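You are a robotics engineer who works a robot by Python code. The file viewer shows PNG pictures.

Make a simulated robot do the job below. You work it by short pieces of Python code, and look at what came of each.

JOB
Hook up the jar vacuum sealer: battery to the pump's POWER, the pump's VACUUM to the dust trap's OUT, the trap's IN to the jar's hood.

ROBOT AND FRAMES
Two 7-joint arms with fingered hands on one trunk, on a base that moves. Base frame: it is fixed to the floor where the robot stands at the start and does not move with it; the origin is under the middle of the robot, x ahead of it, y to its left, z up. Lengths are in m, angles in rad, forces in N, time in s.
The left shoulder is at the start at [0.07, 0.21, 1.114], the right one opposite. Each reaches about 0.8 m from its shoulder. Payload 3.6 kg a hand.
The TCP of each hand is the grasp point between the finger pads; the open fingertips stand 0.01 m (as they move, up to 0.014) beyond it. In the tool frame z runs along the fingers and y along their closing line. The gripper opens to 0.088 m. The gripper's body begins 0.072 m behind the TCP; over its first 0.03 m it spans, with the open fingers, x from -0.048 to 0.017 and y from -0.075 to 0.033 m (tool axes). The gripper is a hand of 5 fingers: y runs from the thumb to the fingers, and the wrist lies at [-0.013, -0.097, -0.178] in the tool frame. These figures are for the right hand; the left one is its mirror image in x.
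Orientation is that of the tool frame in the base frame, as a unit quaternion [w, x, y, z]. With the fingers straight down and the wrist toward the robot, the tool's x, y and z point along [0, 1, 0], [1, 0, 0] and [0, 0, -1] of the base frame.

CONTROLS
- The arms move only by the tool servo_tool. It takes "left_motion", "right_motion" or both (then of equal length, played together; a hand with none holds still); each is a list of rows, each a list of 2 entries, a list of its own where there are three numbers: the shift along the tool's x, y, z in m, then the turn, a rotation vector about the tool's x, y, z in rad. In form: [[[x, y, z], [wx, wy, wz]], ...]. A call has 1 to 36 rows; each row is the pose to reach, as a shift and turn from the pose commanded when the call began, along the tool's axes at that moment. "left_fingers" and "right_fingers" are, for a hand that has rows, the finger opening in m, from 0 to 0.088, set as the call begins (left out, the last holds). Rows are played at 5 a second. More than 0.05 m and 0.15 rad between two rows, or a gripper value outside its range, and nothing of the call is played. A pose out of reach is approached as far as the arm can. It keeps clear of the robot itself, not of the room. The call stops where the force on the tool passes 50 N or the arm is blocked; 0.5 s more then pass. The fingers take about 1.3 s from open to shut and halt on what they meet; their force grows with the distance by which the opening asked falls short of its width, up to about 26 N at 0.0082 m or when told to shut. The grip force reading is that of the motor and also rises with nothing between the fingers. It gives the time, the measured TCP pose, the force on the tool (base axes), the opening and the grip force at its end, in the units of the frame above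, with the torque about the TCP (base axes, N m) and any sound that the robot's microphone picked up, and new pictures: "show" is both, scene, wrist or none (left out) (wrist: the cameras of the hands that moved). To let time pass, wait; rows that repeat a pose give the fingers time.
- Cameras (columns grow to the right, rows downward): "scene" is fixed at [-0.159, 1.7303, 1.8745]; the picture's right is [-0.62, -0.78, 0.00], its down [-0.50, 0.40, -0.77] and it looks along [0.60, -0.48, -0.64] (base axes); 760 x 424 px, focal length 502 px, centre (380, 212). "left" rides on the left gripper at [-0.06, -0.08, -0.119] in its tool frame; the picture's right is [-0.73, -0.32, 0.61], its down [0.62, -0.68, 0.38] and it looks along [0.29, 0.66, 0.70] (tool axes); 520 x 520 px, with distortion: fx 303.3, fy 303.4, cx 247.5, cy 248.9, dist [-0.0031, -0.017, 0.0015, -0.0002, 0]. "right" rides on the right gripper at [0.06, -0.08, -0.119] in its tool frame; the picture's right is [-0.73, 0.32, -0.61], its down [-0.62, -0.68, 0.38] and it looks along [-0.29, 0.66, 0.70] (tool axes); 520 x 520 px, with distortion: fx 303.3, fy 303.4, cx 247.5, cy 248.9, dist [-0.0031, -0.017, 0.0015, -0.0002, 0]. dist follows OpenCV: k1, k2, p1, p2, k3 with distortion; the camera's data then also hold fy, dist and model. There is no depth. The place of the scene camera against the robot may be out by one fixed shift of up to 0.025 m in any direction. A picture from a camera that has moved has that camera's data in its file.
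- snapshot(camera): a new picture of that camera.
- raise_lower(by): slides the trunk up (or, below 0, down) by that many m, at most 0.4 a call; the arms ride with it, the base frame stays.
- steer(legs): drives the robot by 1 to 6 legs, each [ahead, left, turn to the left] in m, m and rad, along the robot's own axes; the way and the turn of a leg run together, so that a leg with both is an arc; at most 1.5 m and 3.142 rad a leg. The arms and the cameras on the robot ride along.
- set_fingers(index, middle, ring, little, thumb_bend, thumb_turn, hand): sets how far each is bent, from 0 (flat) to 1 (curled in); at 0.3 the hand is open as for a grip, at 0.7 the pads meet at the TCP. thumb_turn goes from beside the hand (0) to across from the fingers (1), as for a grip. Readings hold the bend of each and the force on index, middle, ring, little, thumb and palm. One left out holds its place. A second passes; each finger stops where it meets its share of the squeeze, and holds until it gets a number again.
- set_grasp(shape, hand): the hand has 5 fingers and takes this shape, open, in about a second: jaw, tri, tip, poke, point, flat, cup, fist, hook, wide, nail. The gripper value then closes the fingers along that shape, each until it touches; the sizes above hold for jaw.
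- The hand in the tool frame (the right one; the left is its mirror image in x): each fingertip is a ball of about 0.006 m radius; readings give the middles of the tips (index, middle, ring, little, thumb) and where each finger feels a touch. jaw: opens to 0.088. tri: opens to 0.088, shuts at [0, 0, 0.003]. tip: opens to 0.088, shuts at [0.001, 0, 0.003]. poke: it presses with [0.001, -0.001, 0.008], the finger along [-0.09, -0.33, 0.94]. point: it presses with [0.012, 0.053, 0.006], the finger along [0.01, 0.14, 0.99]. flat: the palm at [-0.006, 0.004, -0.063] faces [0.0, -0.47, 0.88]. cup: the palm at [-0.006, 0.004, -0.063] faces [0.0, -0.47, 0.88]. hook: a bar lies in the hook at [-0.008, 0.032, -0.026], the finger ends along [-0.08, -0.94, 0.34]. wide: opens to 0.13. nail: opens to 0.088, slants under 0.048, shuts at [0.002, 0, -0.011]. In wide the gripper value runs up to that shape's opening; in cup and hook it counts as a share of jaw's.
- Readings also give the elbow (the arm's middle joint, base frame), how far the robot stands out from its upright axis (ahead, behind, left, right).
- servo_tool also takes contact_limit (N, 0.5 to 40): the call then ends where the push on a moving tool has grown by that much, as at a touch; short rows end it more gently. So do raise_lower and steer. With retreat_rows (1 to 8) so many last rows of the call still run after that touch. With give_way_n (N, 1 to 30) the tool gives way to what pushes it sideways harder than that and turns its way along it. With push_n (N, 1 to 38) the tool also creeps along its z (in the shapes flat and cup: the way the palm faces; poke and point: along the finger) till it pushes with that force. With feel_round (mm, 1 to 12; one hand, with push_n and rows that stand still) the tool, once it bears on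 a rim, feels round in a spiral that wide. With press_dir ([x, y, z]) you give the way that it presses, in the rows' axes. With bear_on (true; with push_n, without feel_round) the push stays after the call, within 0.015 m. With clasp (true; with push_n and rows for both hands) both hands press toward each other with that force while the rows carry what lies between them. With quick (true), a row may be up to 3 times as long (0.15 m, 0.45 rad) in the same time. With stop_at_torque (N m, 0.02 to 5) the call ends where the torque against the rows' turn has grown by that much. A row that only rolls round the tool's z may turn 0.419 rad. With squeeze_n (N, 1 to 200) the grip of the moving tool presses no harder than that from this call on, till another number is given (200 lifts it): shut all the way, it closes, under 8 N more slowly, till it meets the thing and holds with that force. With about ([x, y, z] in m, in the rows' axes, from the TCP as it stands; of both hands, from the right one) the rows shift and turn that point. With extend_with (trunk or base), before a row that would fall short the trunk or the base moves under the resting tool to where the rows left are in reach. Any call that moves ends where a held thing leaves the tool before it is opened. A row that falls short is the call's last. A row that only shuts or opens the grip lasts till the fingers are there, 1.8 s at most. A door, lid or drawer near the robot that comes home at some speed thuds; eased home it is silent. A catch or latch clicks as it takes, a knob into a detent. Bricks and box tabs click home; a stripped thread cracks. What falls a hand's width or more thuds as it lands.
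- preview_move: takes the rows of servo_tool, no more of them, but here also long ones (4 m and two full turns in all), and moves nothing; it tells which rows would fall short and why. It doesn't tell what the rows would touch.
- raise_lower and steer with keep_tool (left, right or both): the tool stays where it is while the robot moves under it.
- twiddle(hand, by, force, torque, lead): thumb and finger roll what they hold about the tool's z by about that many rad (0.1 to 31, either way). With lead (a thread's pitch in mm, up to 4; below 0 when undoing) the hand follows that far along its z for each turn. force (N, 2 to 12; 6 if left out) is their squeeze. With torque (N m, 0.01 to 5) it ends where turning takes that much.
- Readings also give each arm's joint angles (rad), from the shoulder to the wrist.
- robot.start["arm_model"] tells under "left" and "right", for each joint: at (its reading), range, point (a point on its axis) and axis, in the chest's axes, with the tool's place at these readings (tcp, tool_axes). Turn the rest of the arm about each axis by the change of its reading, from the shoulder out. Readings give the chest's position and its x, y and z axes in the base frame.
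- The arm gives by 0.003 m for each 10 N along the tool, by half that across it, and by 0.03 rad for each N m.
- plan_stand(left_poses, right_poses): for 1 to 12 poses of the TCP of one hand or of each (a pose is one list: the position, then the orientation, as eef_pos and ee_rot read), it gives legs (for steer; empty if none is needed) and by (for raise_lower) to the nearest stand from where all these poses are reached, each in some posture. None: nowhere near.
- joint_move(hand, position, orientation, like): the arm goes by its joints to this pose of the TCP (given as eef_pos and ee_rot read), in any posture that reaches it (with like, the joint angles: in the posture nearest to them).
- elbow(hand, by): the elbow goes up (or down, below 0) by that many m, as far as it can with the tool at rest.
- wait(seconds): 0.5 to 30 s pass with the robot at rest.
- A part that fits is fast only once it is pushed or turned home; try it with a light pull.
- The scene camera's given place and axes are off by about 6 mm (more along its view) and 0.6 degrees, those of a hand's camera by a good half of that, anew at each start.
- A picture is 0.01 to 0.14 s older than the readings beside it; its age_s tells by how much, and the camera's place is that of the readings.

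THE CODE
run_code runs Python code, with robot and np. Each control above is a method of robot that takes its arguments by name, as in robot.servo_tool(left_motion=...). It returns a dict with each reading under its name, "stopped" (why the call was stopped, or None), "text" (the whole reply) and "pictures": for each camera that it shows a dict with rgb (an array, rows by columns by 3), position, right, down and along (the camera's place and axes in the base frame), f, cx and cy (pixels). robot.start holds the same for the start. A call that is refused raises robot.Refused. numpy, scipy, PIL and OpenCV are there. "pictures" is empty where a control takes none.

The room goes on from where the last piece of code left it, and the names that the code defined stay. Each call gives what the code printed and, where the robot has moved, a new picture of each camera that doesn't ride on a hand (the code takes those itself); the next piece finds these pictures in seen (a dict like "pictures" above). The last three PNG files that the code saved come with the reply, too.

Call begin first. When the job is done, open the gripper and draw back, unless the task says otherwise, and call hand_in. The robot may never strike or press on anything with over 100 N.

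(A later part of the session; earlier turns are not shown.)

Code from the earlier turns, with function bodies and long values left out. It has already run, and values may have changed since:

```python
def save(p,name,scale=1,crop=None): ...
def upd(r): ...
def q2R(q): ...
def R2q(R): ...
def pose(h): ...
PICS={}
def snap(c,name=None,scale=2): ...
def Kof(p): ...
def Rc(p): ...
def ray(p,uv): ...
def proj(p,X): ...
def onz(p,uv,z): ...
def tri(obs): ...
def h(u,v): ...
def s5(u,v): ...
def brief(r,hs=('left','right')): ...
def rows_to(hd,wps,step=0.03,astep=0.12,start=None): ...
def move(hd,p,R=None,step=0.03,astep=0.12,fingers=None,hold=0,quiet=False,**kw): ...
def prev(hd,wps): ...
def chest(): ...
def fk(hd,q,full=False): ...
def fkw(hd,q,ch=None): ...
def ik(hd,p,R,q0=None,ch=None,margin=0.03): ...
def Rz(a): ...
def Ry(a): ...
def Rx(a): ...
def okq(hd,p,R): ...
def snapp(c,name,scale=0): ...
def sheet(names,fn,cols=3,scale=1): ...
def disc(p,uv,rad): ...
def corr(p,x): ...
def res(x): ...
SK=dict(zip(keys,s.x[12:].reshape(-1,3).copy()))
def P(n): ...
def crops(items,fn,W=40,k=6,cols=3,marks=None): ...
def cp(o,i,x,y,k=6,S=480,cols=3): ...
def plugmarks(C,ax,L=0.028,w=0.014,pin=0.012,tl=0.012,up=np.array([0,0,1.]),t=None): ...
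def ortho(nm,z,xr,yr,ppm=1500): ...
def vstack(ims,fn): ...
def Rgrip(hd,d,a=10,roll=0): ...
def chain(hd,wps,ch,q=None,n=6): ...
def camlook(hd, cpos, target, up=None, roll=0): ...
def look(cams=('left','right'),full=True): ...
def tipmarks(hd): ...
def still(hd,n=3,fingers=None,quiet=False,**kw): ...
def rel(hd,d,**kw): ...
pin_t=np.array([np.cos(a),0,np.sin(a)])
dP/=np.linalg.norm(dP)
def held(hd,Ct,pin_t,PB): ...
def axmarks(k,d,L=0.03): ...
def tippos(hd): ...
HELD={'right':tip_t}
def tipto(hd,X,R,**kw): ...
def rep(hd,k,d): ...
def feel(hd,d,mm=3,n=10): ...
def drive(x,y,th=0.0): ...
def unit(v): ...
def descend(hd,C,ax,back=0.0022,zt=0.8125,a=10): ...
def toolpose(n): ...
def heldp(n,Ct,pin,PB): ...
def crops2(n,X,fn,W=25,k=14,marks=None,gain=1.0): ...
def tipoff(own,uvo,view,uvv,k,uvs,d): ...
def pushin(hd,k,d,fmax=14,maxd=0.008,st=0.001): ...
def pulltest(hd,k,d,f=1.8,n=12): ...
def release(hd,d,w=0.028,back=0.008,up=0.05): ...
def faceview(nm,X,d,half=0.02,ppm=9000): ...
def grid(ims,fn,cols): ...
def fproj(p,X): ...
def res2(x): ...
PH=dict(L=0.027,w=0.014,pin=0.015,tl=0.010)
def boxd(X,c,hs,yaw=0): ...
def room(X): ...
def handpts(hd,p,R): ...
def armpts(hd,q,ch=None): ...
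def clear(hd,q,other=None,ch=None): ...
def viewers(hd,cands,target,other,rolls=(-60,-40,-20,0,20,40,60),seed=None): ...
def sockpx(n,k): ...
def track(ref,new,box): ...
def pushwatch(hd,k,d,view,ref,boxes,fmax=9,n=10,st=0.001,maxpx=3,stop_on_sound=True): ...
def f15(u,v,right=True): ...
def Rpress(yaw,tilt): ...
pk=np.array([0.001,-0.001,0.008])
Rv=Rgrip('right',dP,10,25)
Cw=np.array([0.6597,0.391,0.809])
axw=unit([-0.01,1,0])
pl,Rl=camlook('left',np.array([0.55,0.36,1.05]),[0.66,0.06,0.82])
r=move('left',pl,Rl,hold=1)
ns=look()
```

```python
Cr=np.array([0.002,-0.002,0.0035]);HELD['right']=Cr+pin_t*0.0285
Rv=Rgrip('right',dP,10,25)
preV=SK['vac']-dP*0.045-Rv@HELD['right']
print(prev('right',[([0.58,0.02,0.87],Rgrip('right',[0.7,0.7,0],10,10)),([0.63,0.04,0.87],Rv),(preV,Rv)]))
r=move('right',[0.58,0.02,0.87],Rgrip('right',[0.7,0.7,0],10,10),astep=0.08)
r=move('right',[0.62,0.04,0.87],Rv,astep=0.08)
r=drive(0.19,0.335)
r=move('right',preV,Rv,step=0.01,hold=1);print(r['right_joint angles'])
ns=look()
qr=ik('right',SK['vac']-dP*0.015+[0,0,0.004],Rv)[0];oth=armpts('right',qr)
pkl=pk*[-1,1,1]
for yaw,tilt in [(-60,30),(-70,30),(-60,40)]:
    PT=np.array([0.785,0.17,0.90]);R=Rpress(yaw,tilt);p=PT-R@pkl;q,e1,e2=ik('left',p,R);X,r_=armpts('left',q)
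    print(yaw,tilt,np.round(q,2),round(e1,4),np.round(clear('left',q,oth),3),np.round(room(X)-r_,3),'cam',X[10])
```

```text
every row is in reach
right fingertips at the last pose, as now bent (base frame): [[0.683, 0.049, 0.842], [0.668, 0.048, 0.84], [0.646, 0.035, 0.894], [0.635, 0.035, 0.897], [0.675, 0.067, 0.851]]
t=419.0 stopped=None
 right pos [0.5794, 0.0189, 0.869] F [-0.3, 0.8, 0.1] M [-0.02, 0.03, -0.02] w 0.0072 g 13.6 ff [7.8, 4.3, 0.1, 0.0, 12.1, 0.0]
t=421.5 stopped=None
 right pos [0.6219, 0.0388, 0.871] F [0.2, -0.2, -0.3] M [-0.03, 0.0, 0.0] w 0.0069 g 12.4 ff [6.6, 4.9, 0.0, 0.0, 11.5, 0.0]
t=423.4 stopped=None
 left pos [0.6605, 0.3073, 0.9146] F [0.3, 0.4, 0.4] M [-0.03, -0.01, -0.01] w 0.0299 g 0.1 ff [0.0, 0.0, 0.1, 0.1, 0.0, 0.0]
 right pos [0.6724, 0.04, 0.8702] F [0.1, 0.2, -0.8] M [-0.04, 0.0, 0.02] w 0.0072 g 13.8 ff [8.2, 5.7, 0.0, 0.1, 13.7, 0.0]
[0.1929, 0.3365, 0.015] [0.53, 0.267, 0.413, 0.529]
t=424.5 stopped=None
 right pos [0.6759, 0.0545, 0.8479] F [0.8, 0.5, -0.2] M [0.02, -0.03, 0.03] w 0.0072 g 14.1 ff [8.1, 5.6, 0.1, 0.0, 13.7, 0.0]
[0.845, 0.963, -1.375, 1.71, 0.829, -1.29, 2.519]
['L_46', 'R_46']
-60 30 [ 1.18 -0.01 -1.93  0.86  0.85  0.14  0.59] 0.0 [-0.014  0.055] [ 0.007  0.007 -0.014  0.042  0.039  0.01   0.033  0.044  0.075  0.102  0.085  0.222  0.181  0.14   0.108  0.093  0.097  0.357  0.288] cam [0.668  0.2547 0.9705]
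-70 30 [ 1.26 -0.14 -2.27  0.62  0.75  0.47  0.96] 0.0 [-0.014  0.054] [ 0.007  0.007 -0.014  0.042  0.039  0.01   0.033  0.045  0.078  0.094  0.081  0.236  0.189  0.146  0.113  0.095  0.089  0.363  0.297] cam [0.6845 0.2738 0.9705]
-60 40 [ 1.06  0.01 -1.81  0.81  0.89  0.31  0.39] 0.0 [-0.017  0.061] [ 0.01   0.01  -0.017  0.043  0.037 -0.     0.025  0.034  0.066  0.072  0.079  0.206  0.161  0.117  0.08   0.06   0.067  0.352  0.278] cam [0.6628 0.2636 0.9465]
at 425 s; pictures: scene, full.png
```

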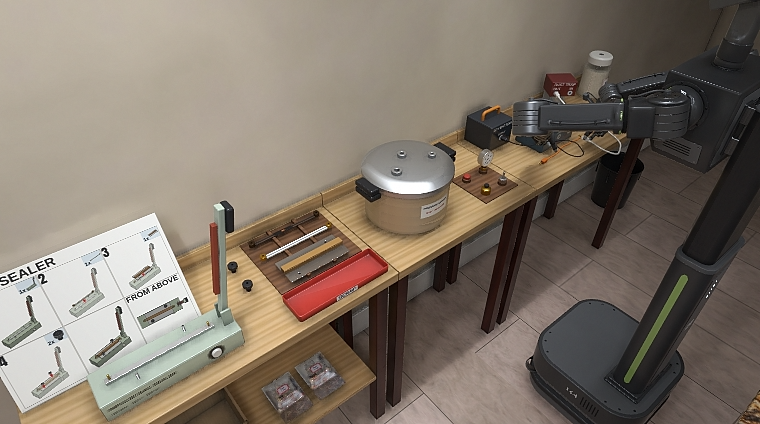

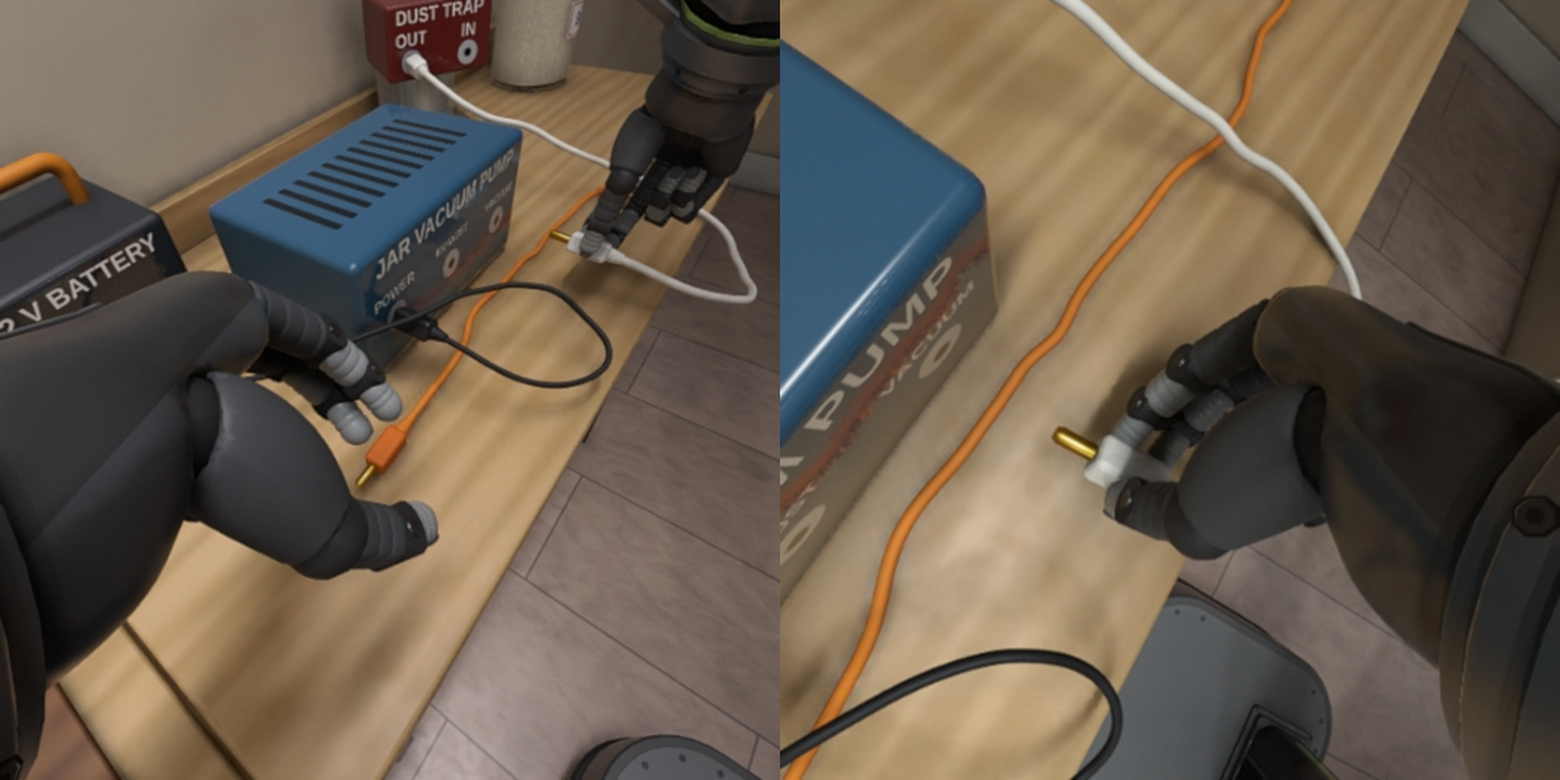

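```python
Xc,e=tri([(P('L1'),h(712,158)),(P('L_46'),f15(353,266,False)),(P('R_19'),f15(925,400))]);print(Xc,e)
PT=np.array([0.795,0.15,Xc[2]+0.001]);Rs=Rpress(-60,30);ps=PT-Rs@pkl
q,e1,e2=ik('left',ps,Rs);print(np.round(q,2),e1,clear('left',q,oth))
r=move('left',[0.68,0.29,0.96],None)
r=upd(robot.set_grasp(shape='poke',hand='left'))
print(prev('left',[(ps+[0,0,0.03],Rs),(ps,Rs)]))
r=move('left',ps+[0,0,0.025],Rs,hold=1)
ns=look()
crops2(ns[0],SK['vac']-dP*0.035,'c.png',W=50,k=7,marks=heldp(ns[1],Cr,pin_t,PH)+axmarks('vac',dP,0.05),gain=1.0)
crops2(ns[1],SK['vac']-dP*0.035,'c2.png',W=85,k=4,marks=heldp(ns[1],Cr,pin_t,PH)+axmarks('vac',dP,0.05))
```

```text
[0.7505 0.2215 0.9016] [array([-0.1, -0.7]), array([0.4, 0.7]), array([ 0.2, -0.5])]
[ 1.21 -0.14 -2.07  0.69  0.87  0.22  0.73] 1.7831108758476003e-06 (np.float64(-0.011124657935950584), np.float64(0.03882129634687701))
t=426.1 stopped=None
 left pos [0.6776, 0.2923, 0.9603] F [-0.1, 0.6, -0.4] M [0.0, -0.02, 0.0] w 0.0299 g 0.0 ff [0.1, 0.0, 0.0, 0.0, 0.1, 0.0]
every row is in reach
left fingertips at the last pose, as now bent (base frame): [[0.797, 0.146, 0.91], [0.79, 0.175, 0.941], [0.799, 0.185, 0.943], [0.808, 0.195, 0.948], [0.778, 0.162, 0.94]]
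t=430.0 stopped=None
 left pos [0.7931, 0.1538, 0.9351] F [1.2, -0.2, 0.7] M [-0.01, 0.0, 0.02] w 0.0000 g 0.1 ff [0.0, 0.0, 0.1, 0.0, 0.1, 0.1]
['L_47', 'R_47']
at 431 s; pictures: scene, full.png, c.png, c2.png
```

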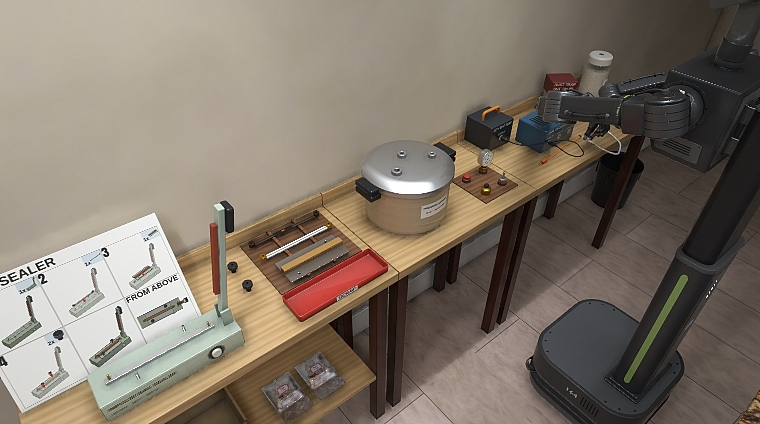

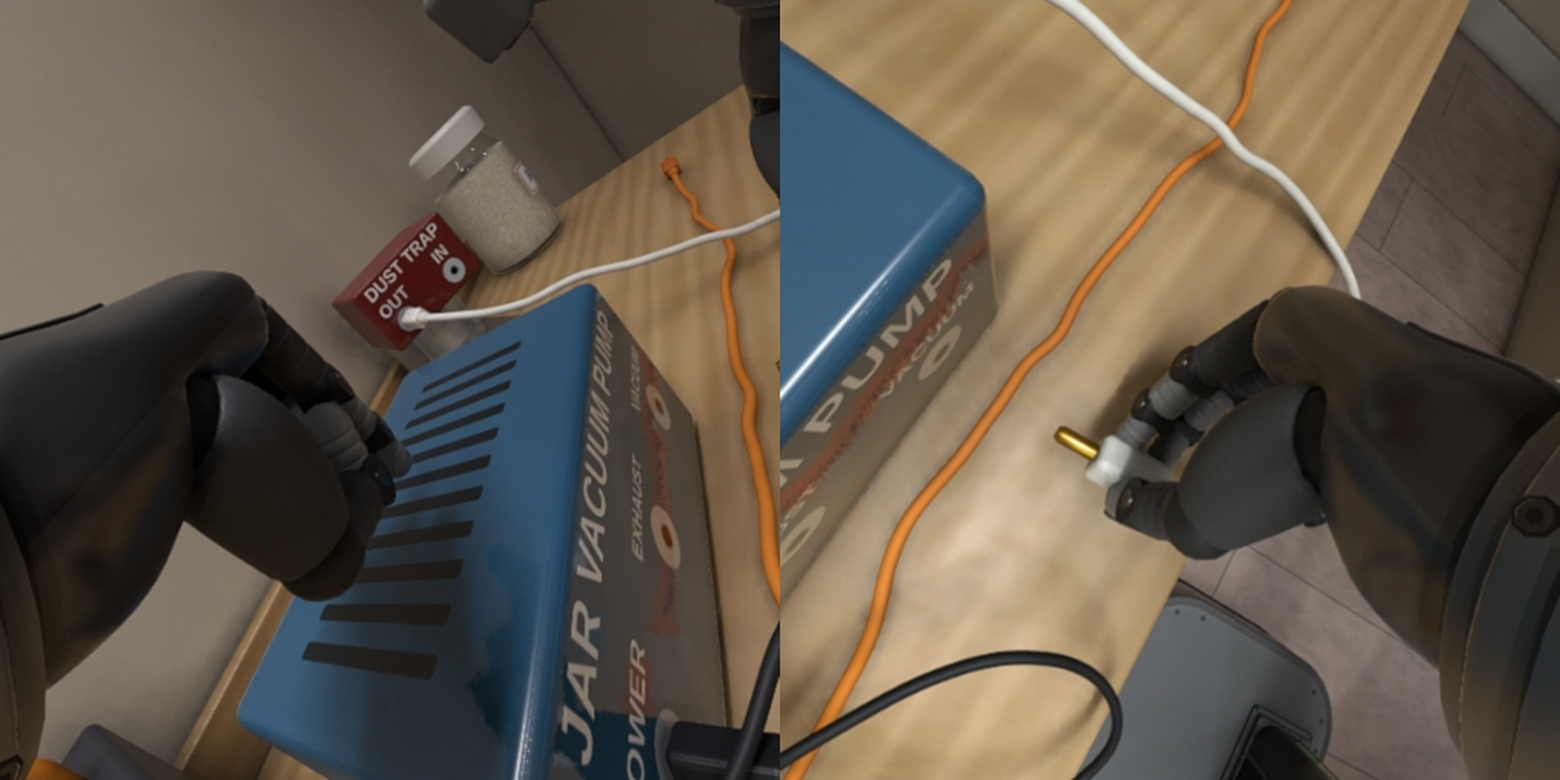

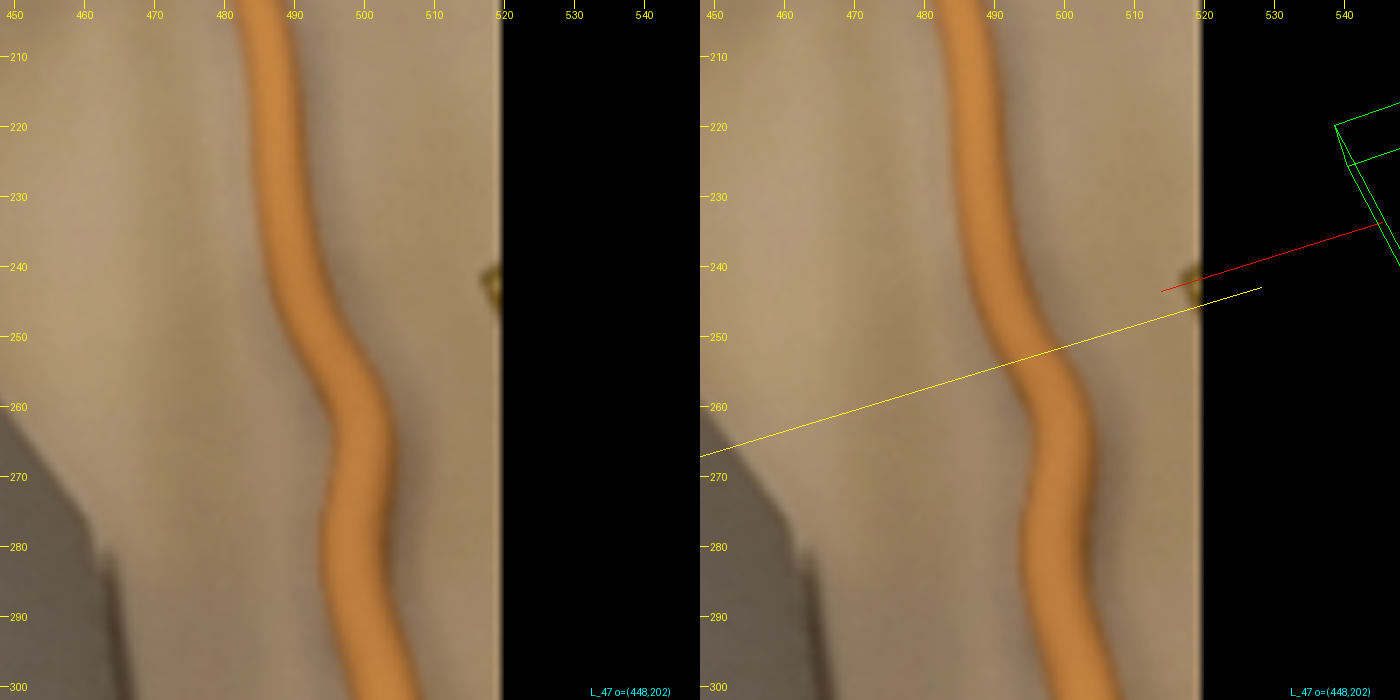

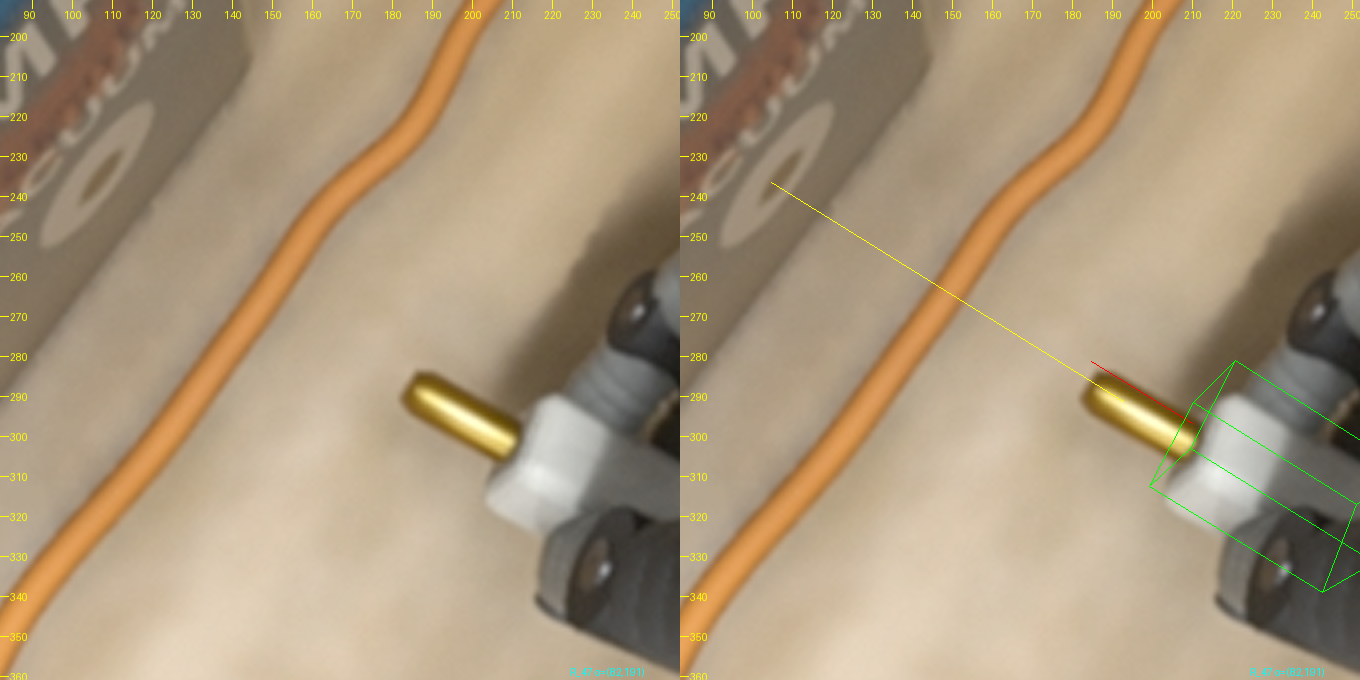

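```python
dep,lat=tipoff(ns[1],(184.5,287),ns[0],(516.8,244),'vac',sockpx(ns[0],'vac'),dP)
r=rel('left',[0,0,-0.032],step=0.003,contact_limit=3)
p,R=pose('left')
r=upd(robot.servo_tool(left_motion=[[[0,0,0],[0,0,0]]]*10,push_n=20,bear_on=True,press_dir=[float(v) for v in R.T@np.array([0,0,-1.])]));brief(r)
r=rel('right',dP*(-dep-0.008)-lat+[0,-0.001,0],step=0.005,hold=3,contact_limit=5);rep('right','vac',dP)
ns=look()
crops2(ns[0],SK['vac']-dP*0.012,'c.png',W=35,k=10,marks=axmarks('vac',dP),gain=1.1)
crops2(ns[1],SK['vac']-dP*0.012,'c2.png',W=35,k=10,marks=axmarks('vac',dP))
```

```text
off [0.9502 0.9846] res [array([0.1, 0. ]), array([-0., -0.])] depth -0.0451 lat [-0.      0.0006  0.0032] tip in tool [ 0.029  -0.0054  0.0072]
t=433.3 stopped=stopped in row 11 (left hand): the force on the tool changed by as much as was asked; the commanded pose now lies on the row's line, as far along as the tool got
 left pos [0.7942, 0.1516, 0.9099] F [-0.8, 0.1, 2.2] M [0.0, -0.02, -0.02] w 0.0000 g 0.0 ff [1.9, 0.0, 0.0, 0.0, 0.0, 0.1]
t=435.9 stopped=None
 left pos [0.7929, 0.1514, 0.908] F [-0.8, 1.2, 17.9] M [-0.11, -0.01, -0.01] w 0.0000 g 0.0 ff [18.3, 0.0, 0.0, 0.0, 0.0, 0.1]
 right pos [0.6748, 0.0534, 0.8485] F [0.2, 0.0, -0.4] M [0.0, 0.0, 0.0] w 0.0061 g 11.9 ff [6.9, 4.9, 0.0, 0.0, 11.6, 0.1]
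t=439.2 stopped=None
 right pos [0.7128, 0.0535, 0.8442] F [0.3, 0.3, -0.3] M [0.0, 0.01, 0.02] w 0.0071 g 12.8 ff [7.9, 5.2, 0.1, 0.0, 12.9, 0.0]
  depth -0.0074 lateral [ 0.0001 -0.0021 -0.0037] axis [0.9996 0.0295 0.0042] meanF [0.04, -0.05, -0.14]
['L_48', 'R_48']
at 440 s; pictures: scene, full.png, c.png, c2.png
```

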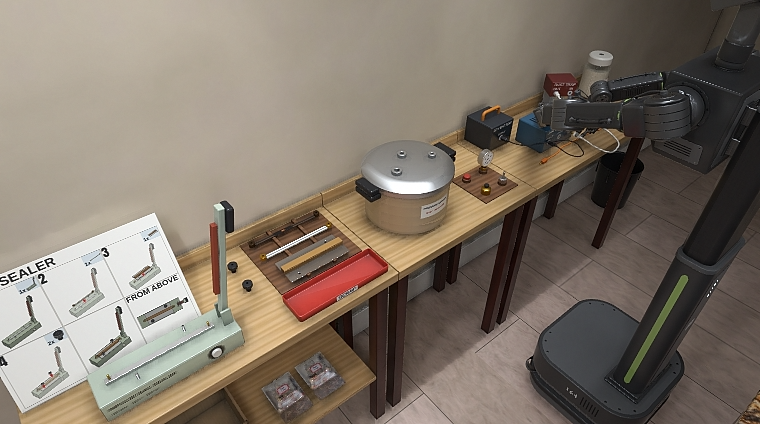

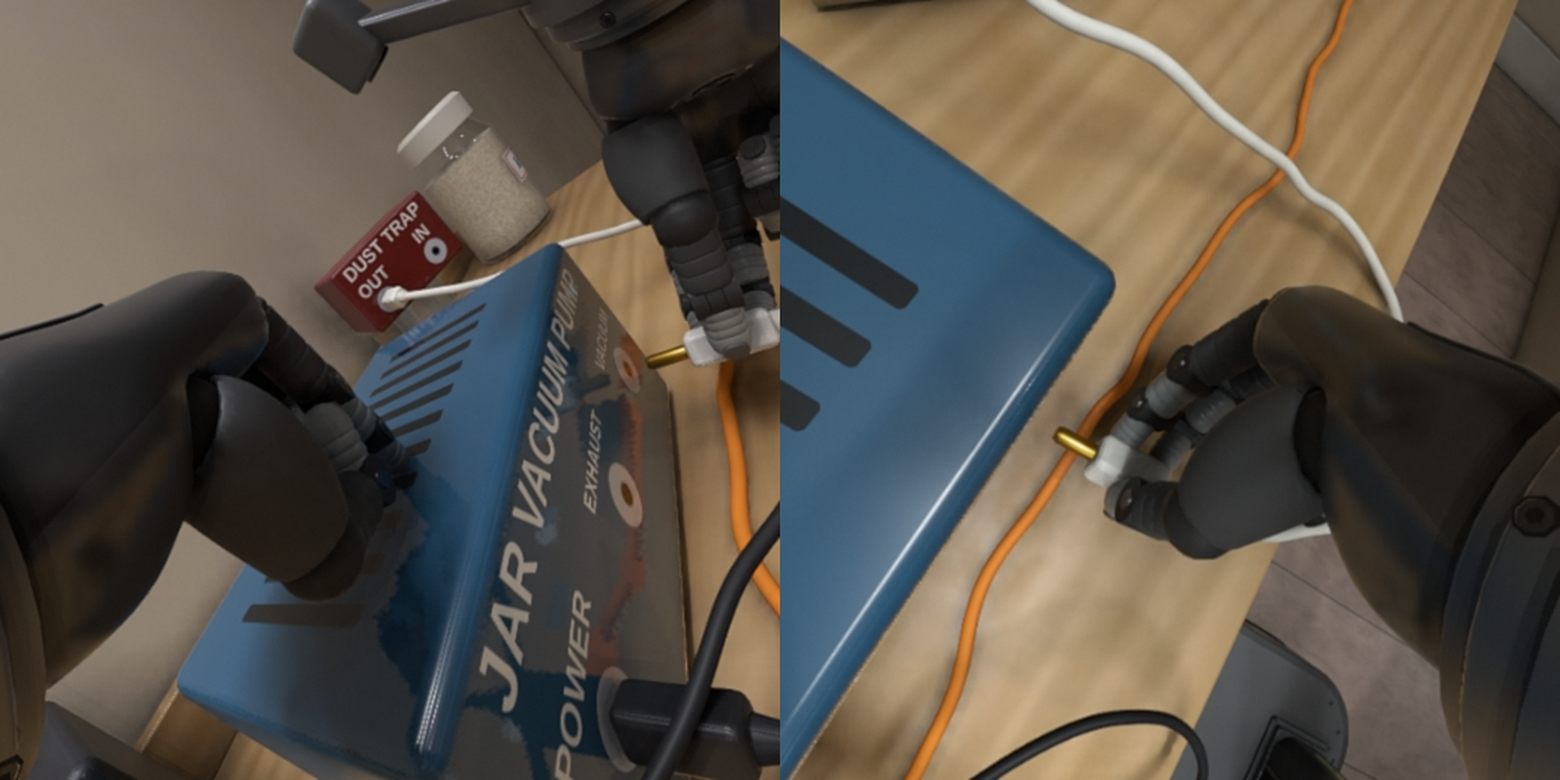

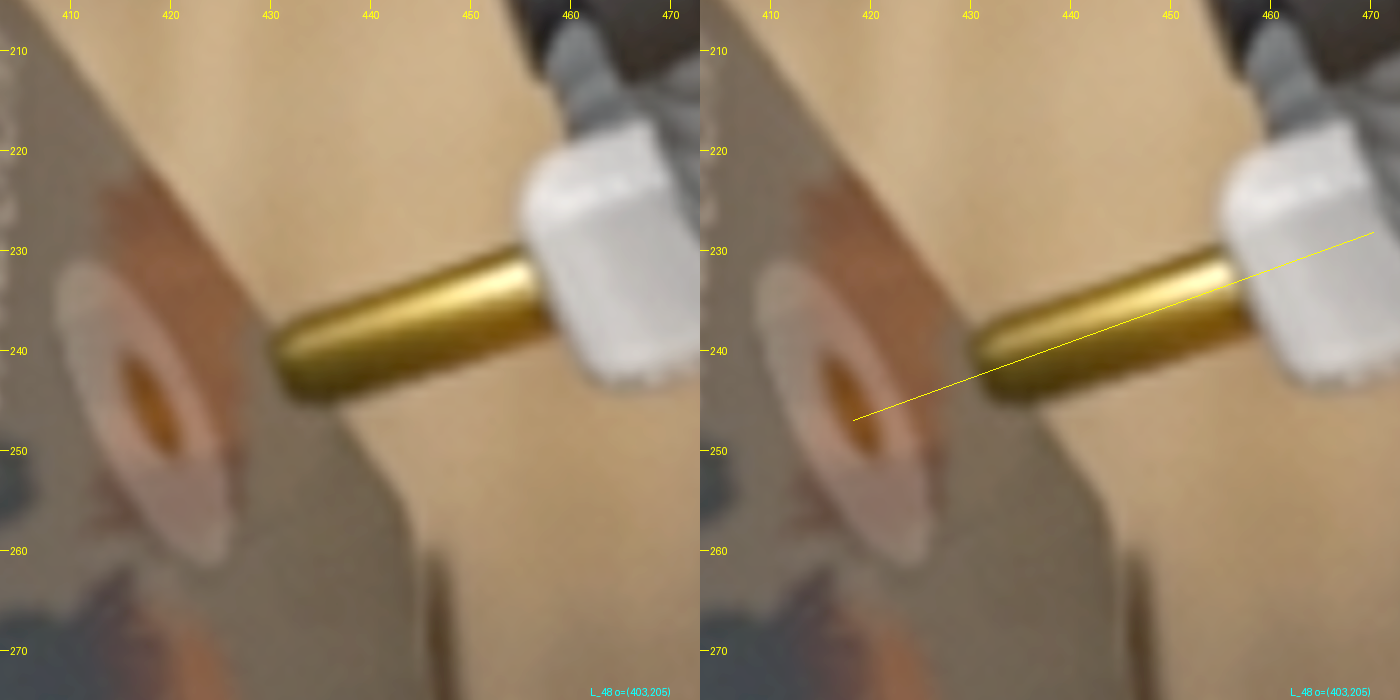

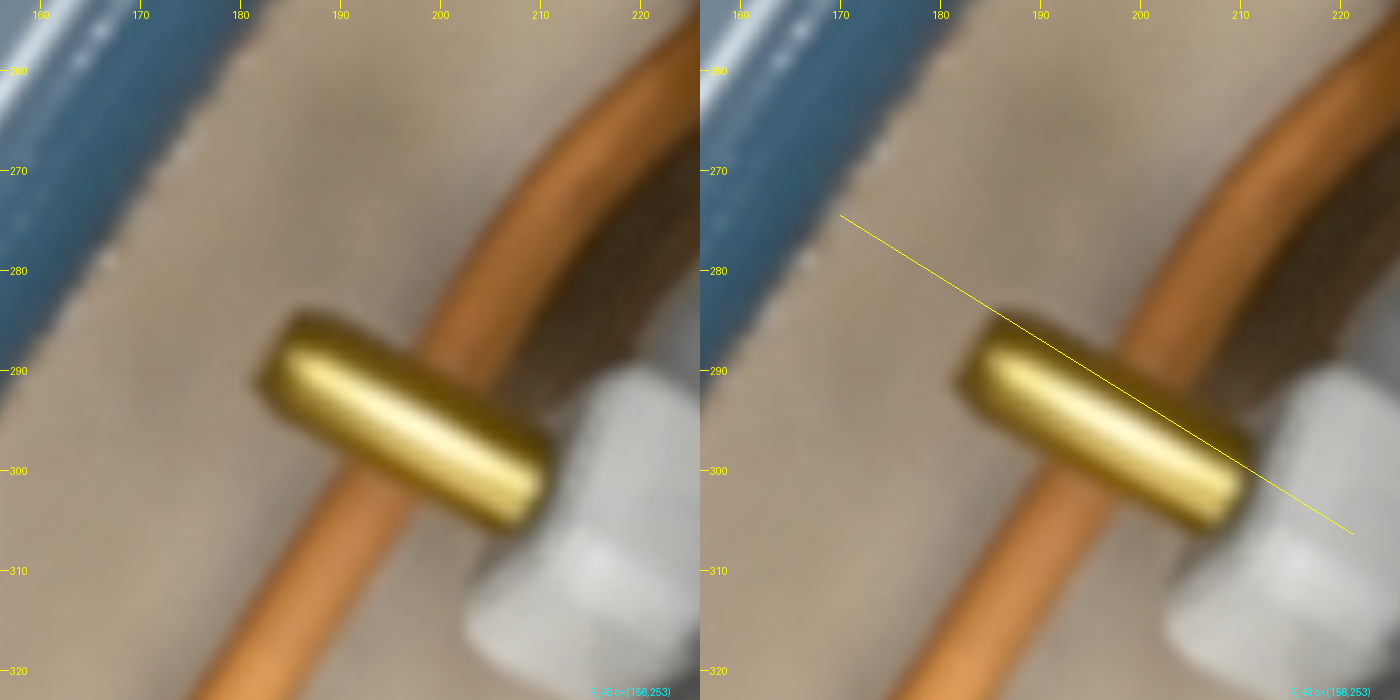

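```python
dep,lat=tipoff(ns[1],(183.5,287.5),ns[0],(431,242),'vac',(417.3,246),dP)
r=rel('right',dP*(-dep-0.003)-lat,step=0.002,hold=3);rep('right','vac',dP)
ns=look(full=False)
crops([(ns[0],SK['vac']-dP*0.008),(ns[1],SK['vac']-dP*0.008)],'c0.png',W=30,k=11,cols=2,marks=axmarks('vac',dP))
BX3=[(340,290,400,440),(200,200,330,260)]
r=pushwatch('right','vac',dP,'left',PICS[ns[0]],BX3,4,10,maxpx=4)
n2=look(full=False)
crops([(n2[0],SK['vac']-dP*0.008),(n2[1],SK['vac']-dP*0.008)],'c.png',W=30,k=11,cols=2,marks=axmarks('vac',dP))
```

```text
off [-1.08   -1.0462] res [array([-0.,  0.]), array([0., 0.])] depth -0.0088 lat [-0.0001  0.0019  0.0007] tip in tool [ 0.0295 -0.0064  0.0065]
t=441.7 stopped=None
 right pos [0.7184, 0.0532, 0.8442] F [0.0, 0.8, -0.3] M [-0.01, -0.02, -0.01] w 0.0070 g 12.0 ff [7.7, 4.0, 0.1, 0.1, 11.7, 0.2]
  depth -0.0018 lateral [ 0.0001 -0.0026 -0.0037] axis [0.9996 0.0295 0.0042] meanF [-0.01, -0.04, -0.43]
['L_49', 'R_49']
depth -0.0019 ax 0.3 lat [-0.   0.2 -0.1] None None [-2.  -2.8] [-0.4 -0.8] [8.0, 4.6, 0.0, 0.0, 12.5, 0.0]
depth 0.0000 ax 0.1 lat [-0.   0.3 -0.1] None None [-2.7 -4. ] [-0.7 -0.9] [7.8, 4.9, 0.1, 0.0, 12.4, 0.0]
depth 0.0012 ax 0.2 lat [-0.   0.1 -0.2] None None [-2.7 -3.9] [-0.8 -1. ] [7.5, 4.1, 0.0, 0.0, 11.4, 0.0]
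depth 0.0015 ax 0.1 lat [-0.   0.1 -0.2] None None [-2.3 -3.2] [-0.8 -1. ] [7.5, 4.1, 0.0, 0.0, 11.4, 0.0]
depth 0.0037 ax -0.3 lat [ 0.  -0.1  0.1] None None [-2.7 -3.9] [-0.9 -1. ] [7.6, 4.1, 0.0, 0.0, 11.5, 0.1]
depth 0.0042 ax -1.1 lat [ 0.  -0.4  0.3] None None [-3.  -4.2] [-1.1 -1.2] [6.9, 5.0, 0.0, 0.1, 12.6, 0.1]
['L_50', 'R_50']
at 450 s; pictures: scene, c0.png, c.png
```

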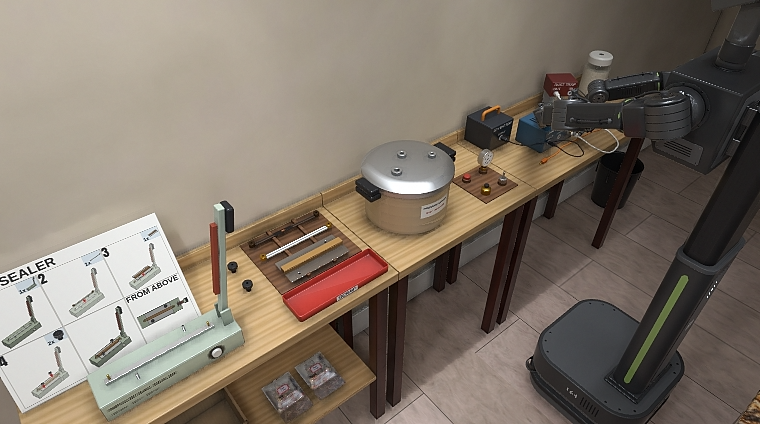

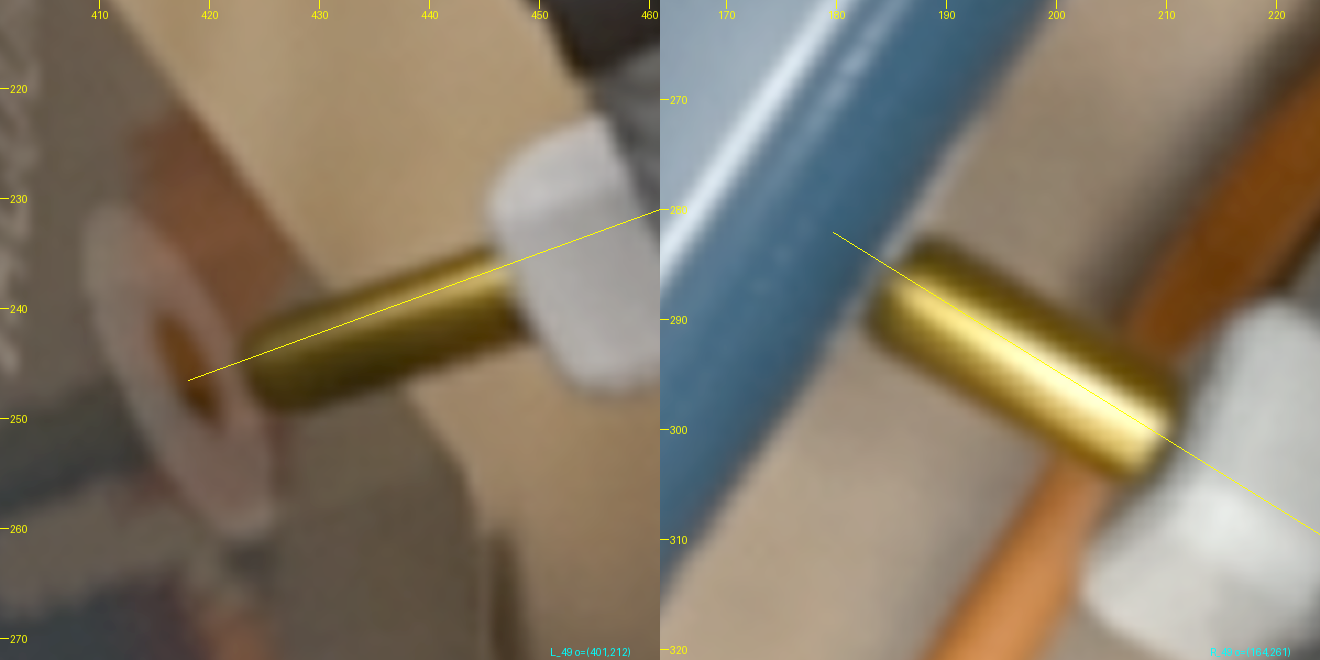

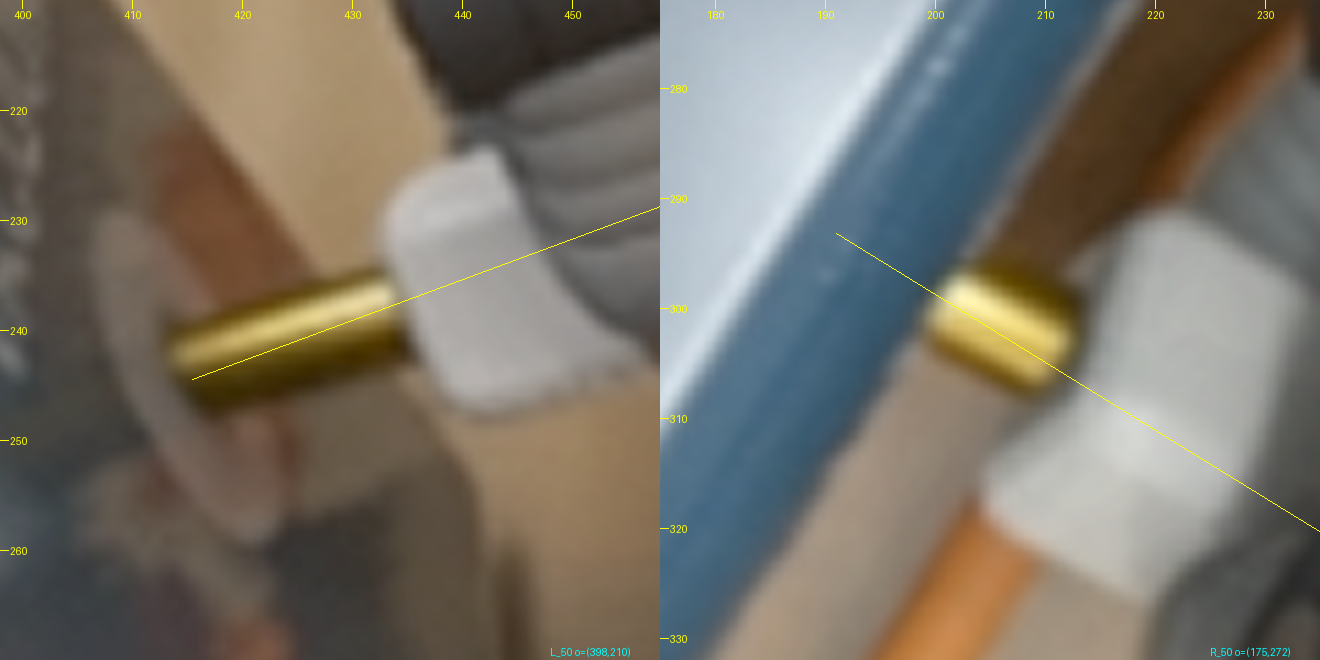

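```python
HELD['right']=np.array([0.0293,-0.006,0.0068])
X=tippos('right');p,R=pose('right')
tipto('right',X+dP*0.001,Rz(-4)@R,astep=0.015,hold=2)
ref=snap('left')
r=pushwatch('right','vac',dP,'left',ref,BX3,17,22,maxpx=10);brief(r)
n2=look()
crops([(n2[0],SK['vac']-dP*0.008)],'c.png',W=40,k=9,cols=1,marks=axmarks('vac',dP))
```

```text
t=451.3 stopped=None
 right pos [0.7252, 0.0562, 0.8461] F [-4.3, -1.2, -0.5] M [-0.03, 0.0, 0.0] w 0.0068 g 12.0 ff [7.2, 4.6, 0.0, 0.1, 11.2, 0.1]
depth 0.0053 ax -4.7 lat [-0.   0.3 -0.3] None None [-0.1 -0.3] [-0.2 -0.2] [6.7, 4.7, 0.0, 0.1, 11.6, 0.0]
depth 0.0056 ax -4.3 lat [ 0.  -0.3 -0.2] None None [-0.7 -1.1] [-0.2 -0.2] [7.5, 5.3, 0.0, 0.0, 13.6, 0.0]
depth 0.0054 ax -7.3 lat [ 0.  -0.5 -0.1] None None [-0.4 -0.7] [-0.2 -0.3] [8.2, 5.0, 0.0, 0.0, 13.8, 0.0]
depth 0.0057 ax -9.0 lat [-0.   0.2  1. ] None None [-0.8 -1. ] [-0.2 -0.2] [8.1, 5.7, 0.0, 0.0, 15.0, 0.1]
depth 0.0081 ax -9.4 lat [-0.   0.1  0.4] None None [-0.8 -0.9] [-0.2 -0.2] [8.2, 5.9, 0.1, 0.0, 14.8, 0.0]
depth 0.0085 ax -8.4 lat [ 0.  -0.3  1.3] None None [-0.2 -0.1] [-0. -0.] [8.2, 5.1, 0.0, 0.0, 14.4, 0.0]
depth 0.0085 ax -9.7 lat [ 0.  -0.3  1.7] None None [-0.3 -0.1] [-0.  -0.1] [8.5, 4.6, 0.0, 0.0, 13.9, 0.0]
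depth 0.0088 ax -10.2 lat [ 0.  -0.4  2.4] None None [-0.8 -0.7] [-0.1 -0.1] [8.3, 4.7, 0.0, 0.0, 14.1, 0.0]
depth 0.0093 ax -13.4 lat [ 0.  -0.2  2.5] None None [-1.3 -1.2] [-0.4 -0.4] [8.6, 4.8, 0.0, 0.0, 14.4, 0.0]
depth 0.0112 ax -12.1 lat [ 0.  -0.1  1.5] None None [-1.2 -1. ] [-0.2 -0.2] [8.7, 5.0, 0.0, 0.0, 14.5, 0.0]
depth 0.0125 ax -10.9 lat [ 0.  -0.6  2.2] None None [-1.  -0.8] [-0.  -0.1] [8.6, 4.8, 0.0, 0.0, 13.8, 0.0]
depth 0.0140 ax -10.1 lat [-0.   0.2  1.3] None None [-0.9 -0.7] [ 0. -0.] [8.5, 5.0, 0.0, 0.0, 14.0, 0.0]
depth 0.0144 ax -11.0 lat [-0.   0.   1.1] None None [-0.  -1.1] [ 0.1 -0.2] [8.2, 4.9, 0.0, 0.1, 14.2, 0.0]
depth 0.0166 ax -9.2 lat [-0.   1.1  0.9] snap None [-0.3  0.2] [0.2 0.2] [7.8, 4.5, 0.0, 0.0, 14.0, 0.1]
t=465.3 stopped=None
 left pos [0.7939, 0.154, 0.907] F [-0.5, 0.4, 20.3] M [-0.14, -0.04, 0.03] w 0.0000 g 0.0 ff [20.4, 0.1, 0.0, 0.0, 0.1, 0.0]
 right pos [0.7374, 0.056, 0.8477] F [-8.6, 0.7, 1.0] M [-0.02, -0.01, 0.06] w 0.0073 g 13.5 ff [7.8, 4.5, 0.0, 0.0, 14.0, 0.1]
 heard: snap
['L_51', 'R_51']
at 466 s; pictures: scene, full.png, c.png
```

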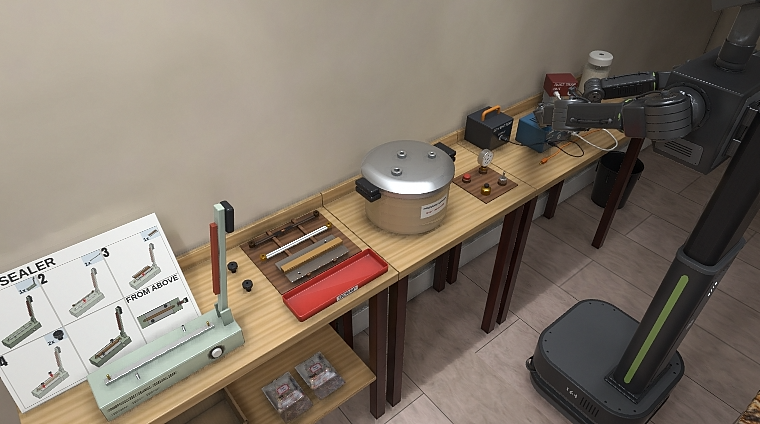

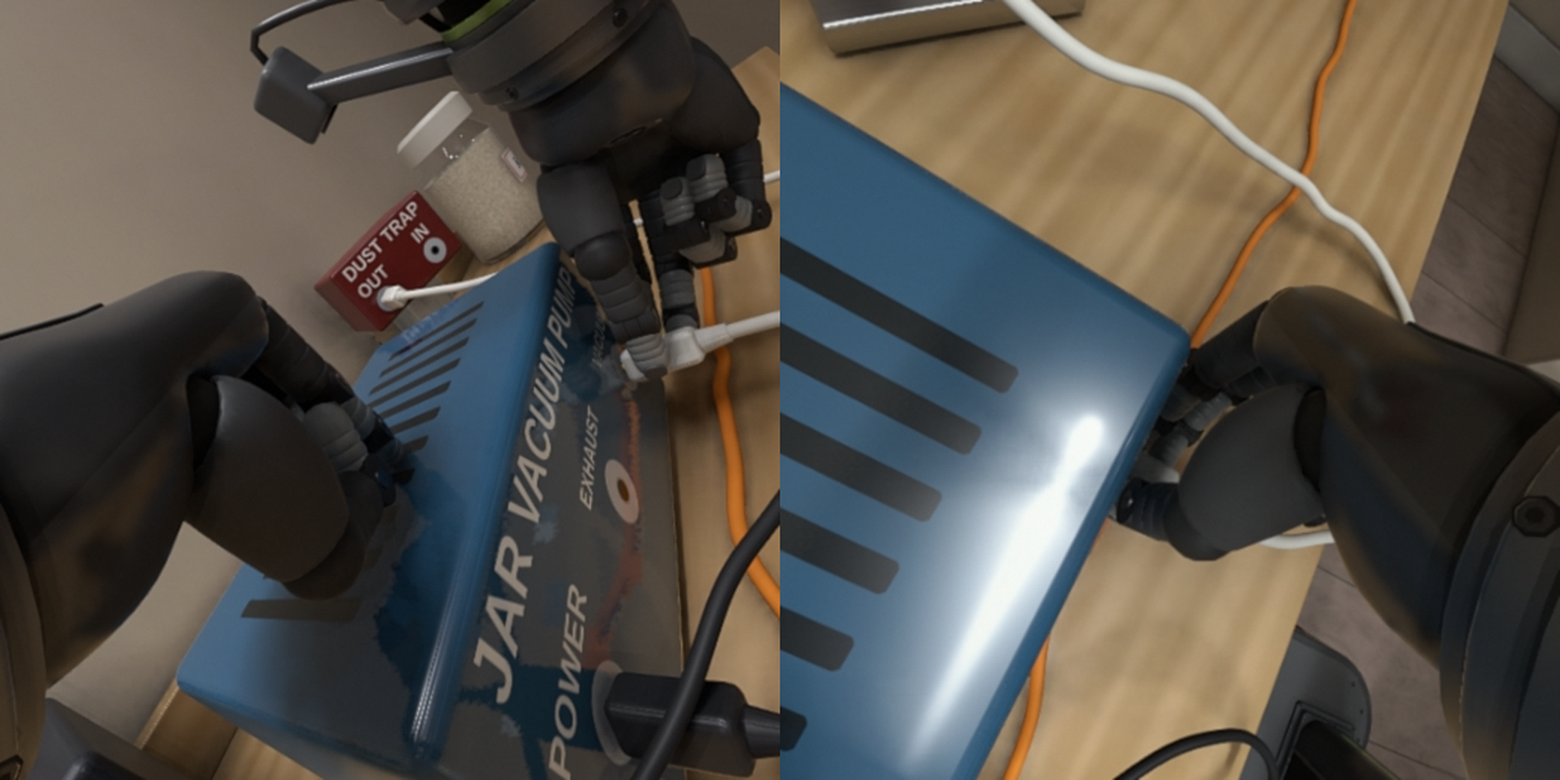

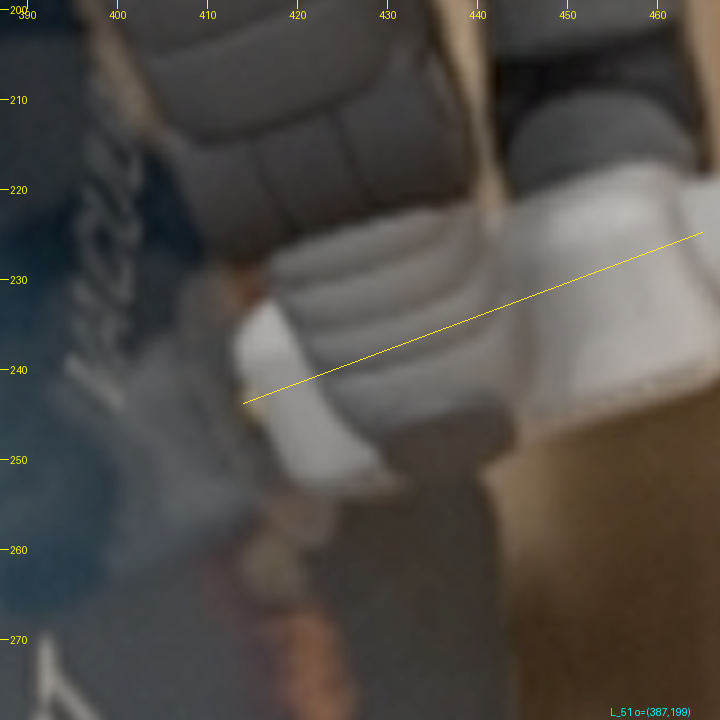

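```python
r=pushwatch('right','vac',dP,'left',ref,BX3,14,5,maxpx=10,stop_on_sound=False)
na=look(('left',),full=False)
r=pulltest('right','vac',dP,f=2.0,n=14)
r=release('right',dP,w=0.03)
ns=look()
crops([(na[0],SK['vac']-dP*0.01),(ns[0],SK['vac']-dP*0.01)],'c.png',W=35,k=10,cols=2)
```

```text
depth 0.0170 ax -8.6 lat [-0.   0.6  2. ] None None [0.3 0.5] [0.4 0.3] [7.9, 5.1, 0.0, 0.0, 14.2, 0.0]
depth 0.0179 ax -8.4 lat [-0.   0.6  0.7] None None [-0.1  0.3] [0.2 0.2] [7.7, 5.0, 0.0, 0.0, 14.4, 0.1]
depth 0.0181 ax -9.4 lat [-0.   0.3  1.9] None None [-0.1  0.3] [0.2 0.2] [8.1, 5.2, 0.0, 0.0, 13.9, 0.0]
depth 0.0184 ax -10.7 lat [-0.   0.5  0.4] None None [-0.3  0.1] [ 0. -0.] [8.1, 5.4, 0.1, 0.0, 13.9, 0.0]
depth 0.0189 ax -13.1 lat [-0.   0.8  0.6] None None [-0.8 -0.7] [-0.1 -0.1] [8.5, 5.3, 0.0, 0.0, 14.0, 0.1]
['L_52']
depth 0.0189 F [-12.     0.03  -0.58] None
depth 0.0189 F [-9.37 -0.64  1.24] None
depth 0.0187 F [-8.6   0.32  1.59] None
depth 0.0184 F [-6.77 -0.53 -0.11] None
depth 0.0176 F [-6.9  -0.34 -0.22] None
depth 0.0174 F [-5.03 -0.09  1.19] None
depth 0.0183 F [-2.75 -0.87 -0.32] None
depth 0.0181 F [-2.17 -1.08 -0.95] None
depth 0.0180 F [-1.59 -1.73  0.07] None
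depth 0.0156 F [ 1.04 -0.76  1.12] None
depth 0.0153 F [ 3.96 -1.5  -0.39] None
t=487.2 stopped=None
 right pos [0.7355, 0.0572, 0.8492] F [0.1, 0.1, -0.9] M [-0.01, 0.01, 0.0] w 0.0292 g 0.1 ff [0.0, 0.1, 0.0, 0.0, 0.1, 0.1]
t=488.9 stopped=None
 right pos [0.7194, 0.0359, 0.8919] F [0.2, -0.2, 0.0] M [-0.04, 0.04, -0.01] w 0.0292 g 0.1 ff [0.1, 0.1, 0.1, 0.0, 0.0, 0.1]
['L_53', 'R_53']
at 489 s; pictures: scene, full.png, c.png
```

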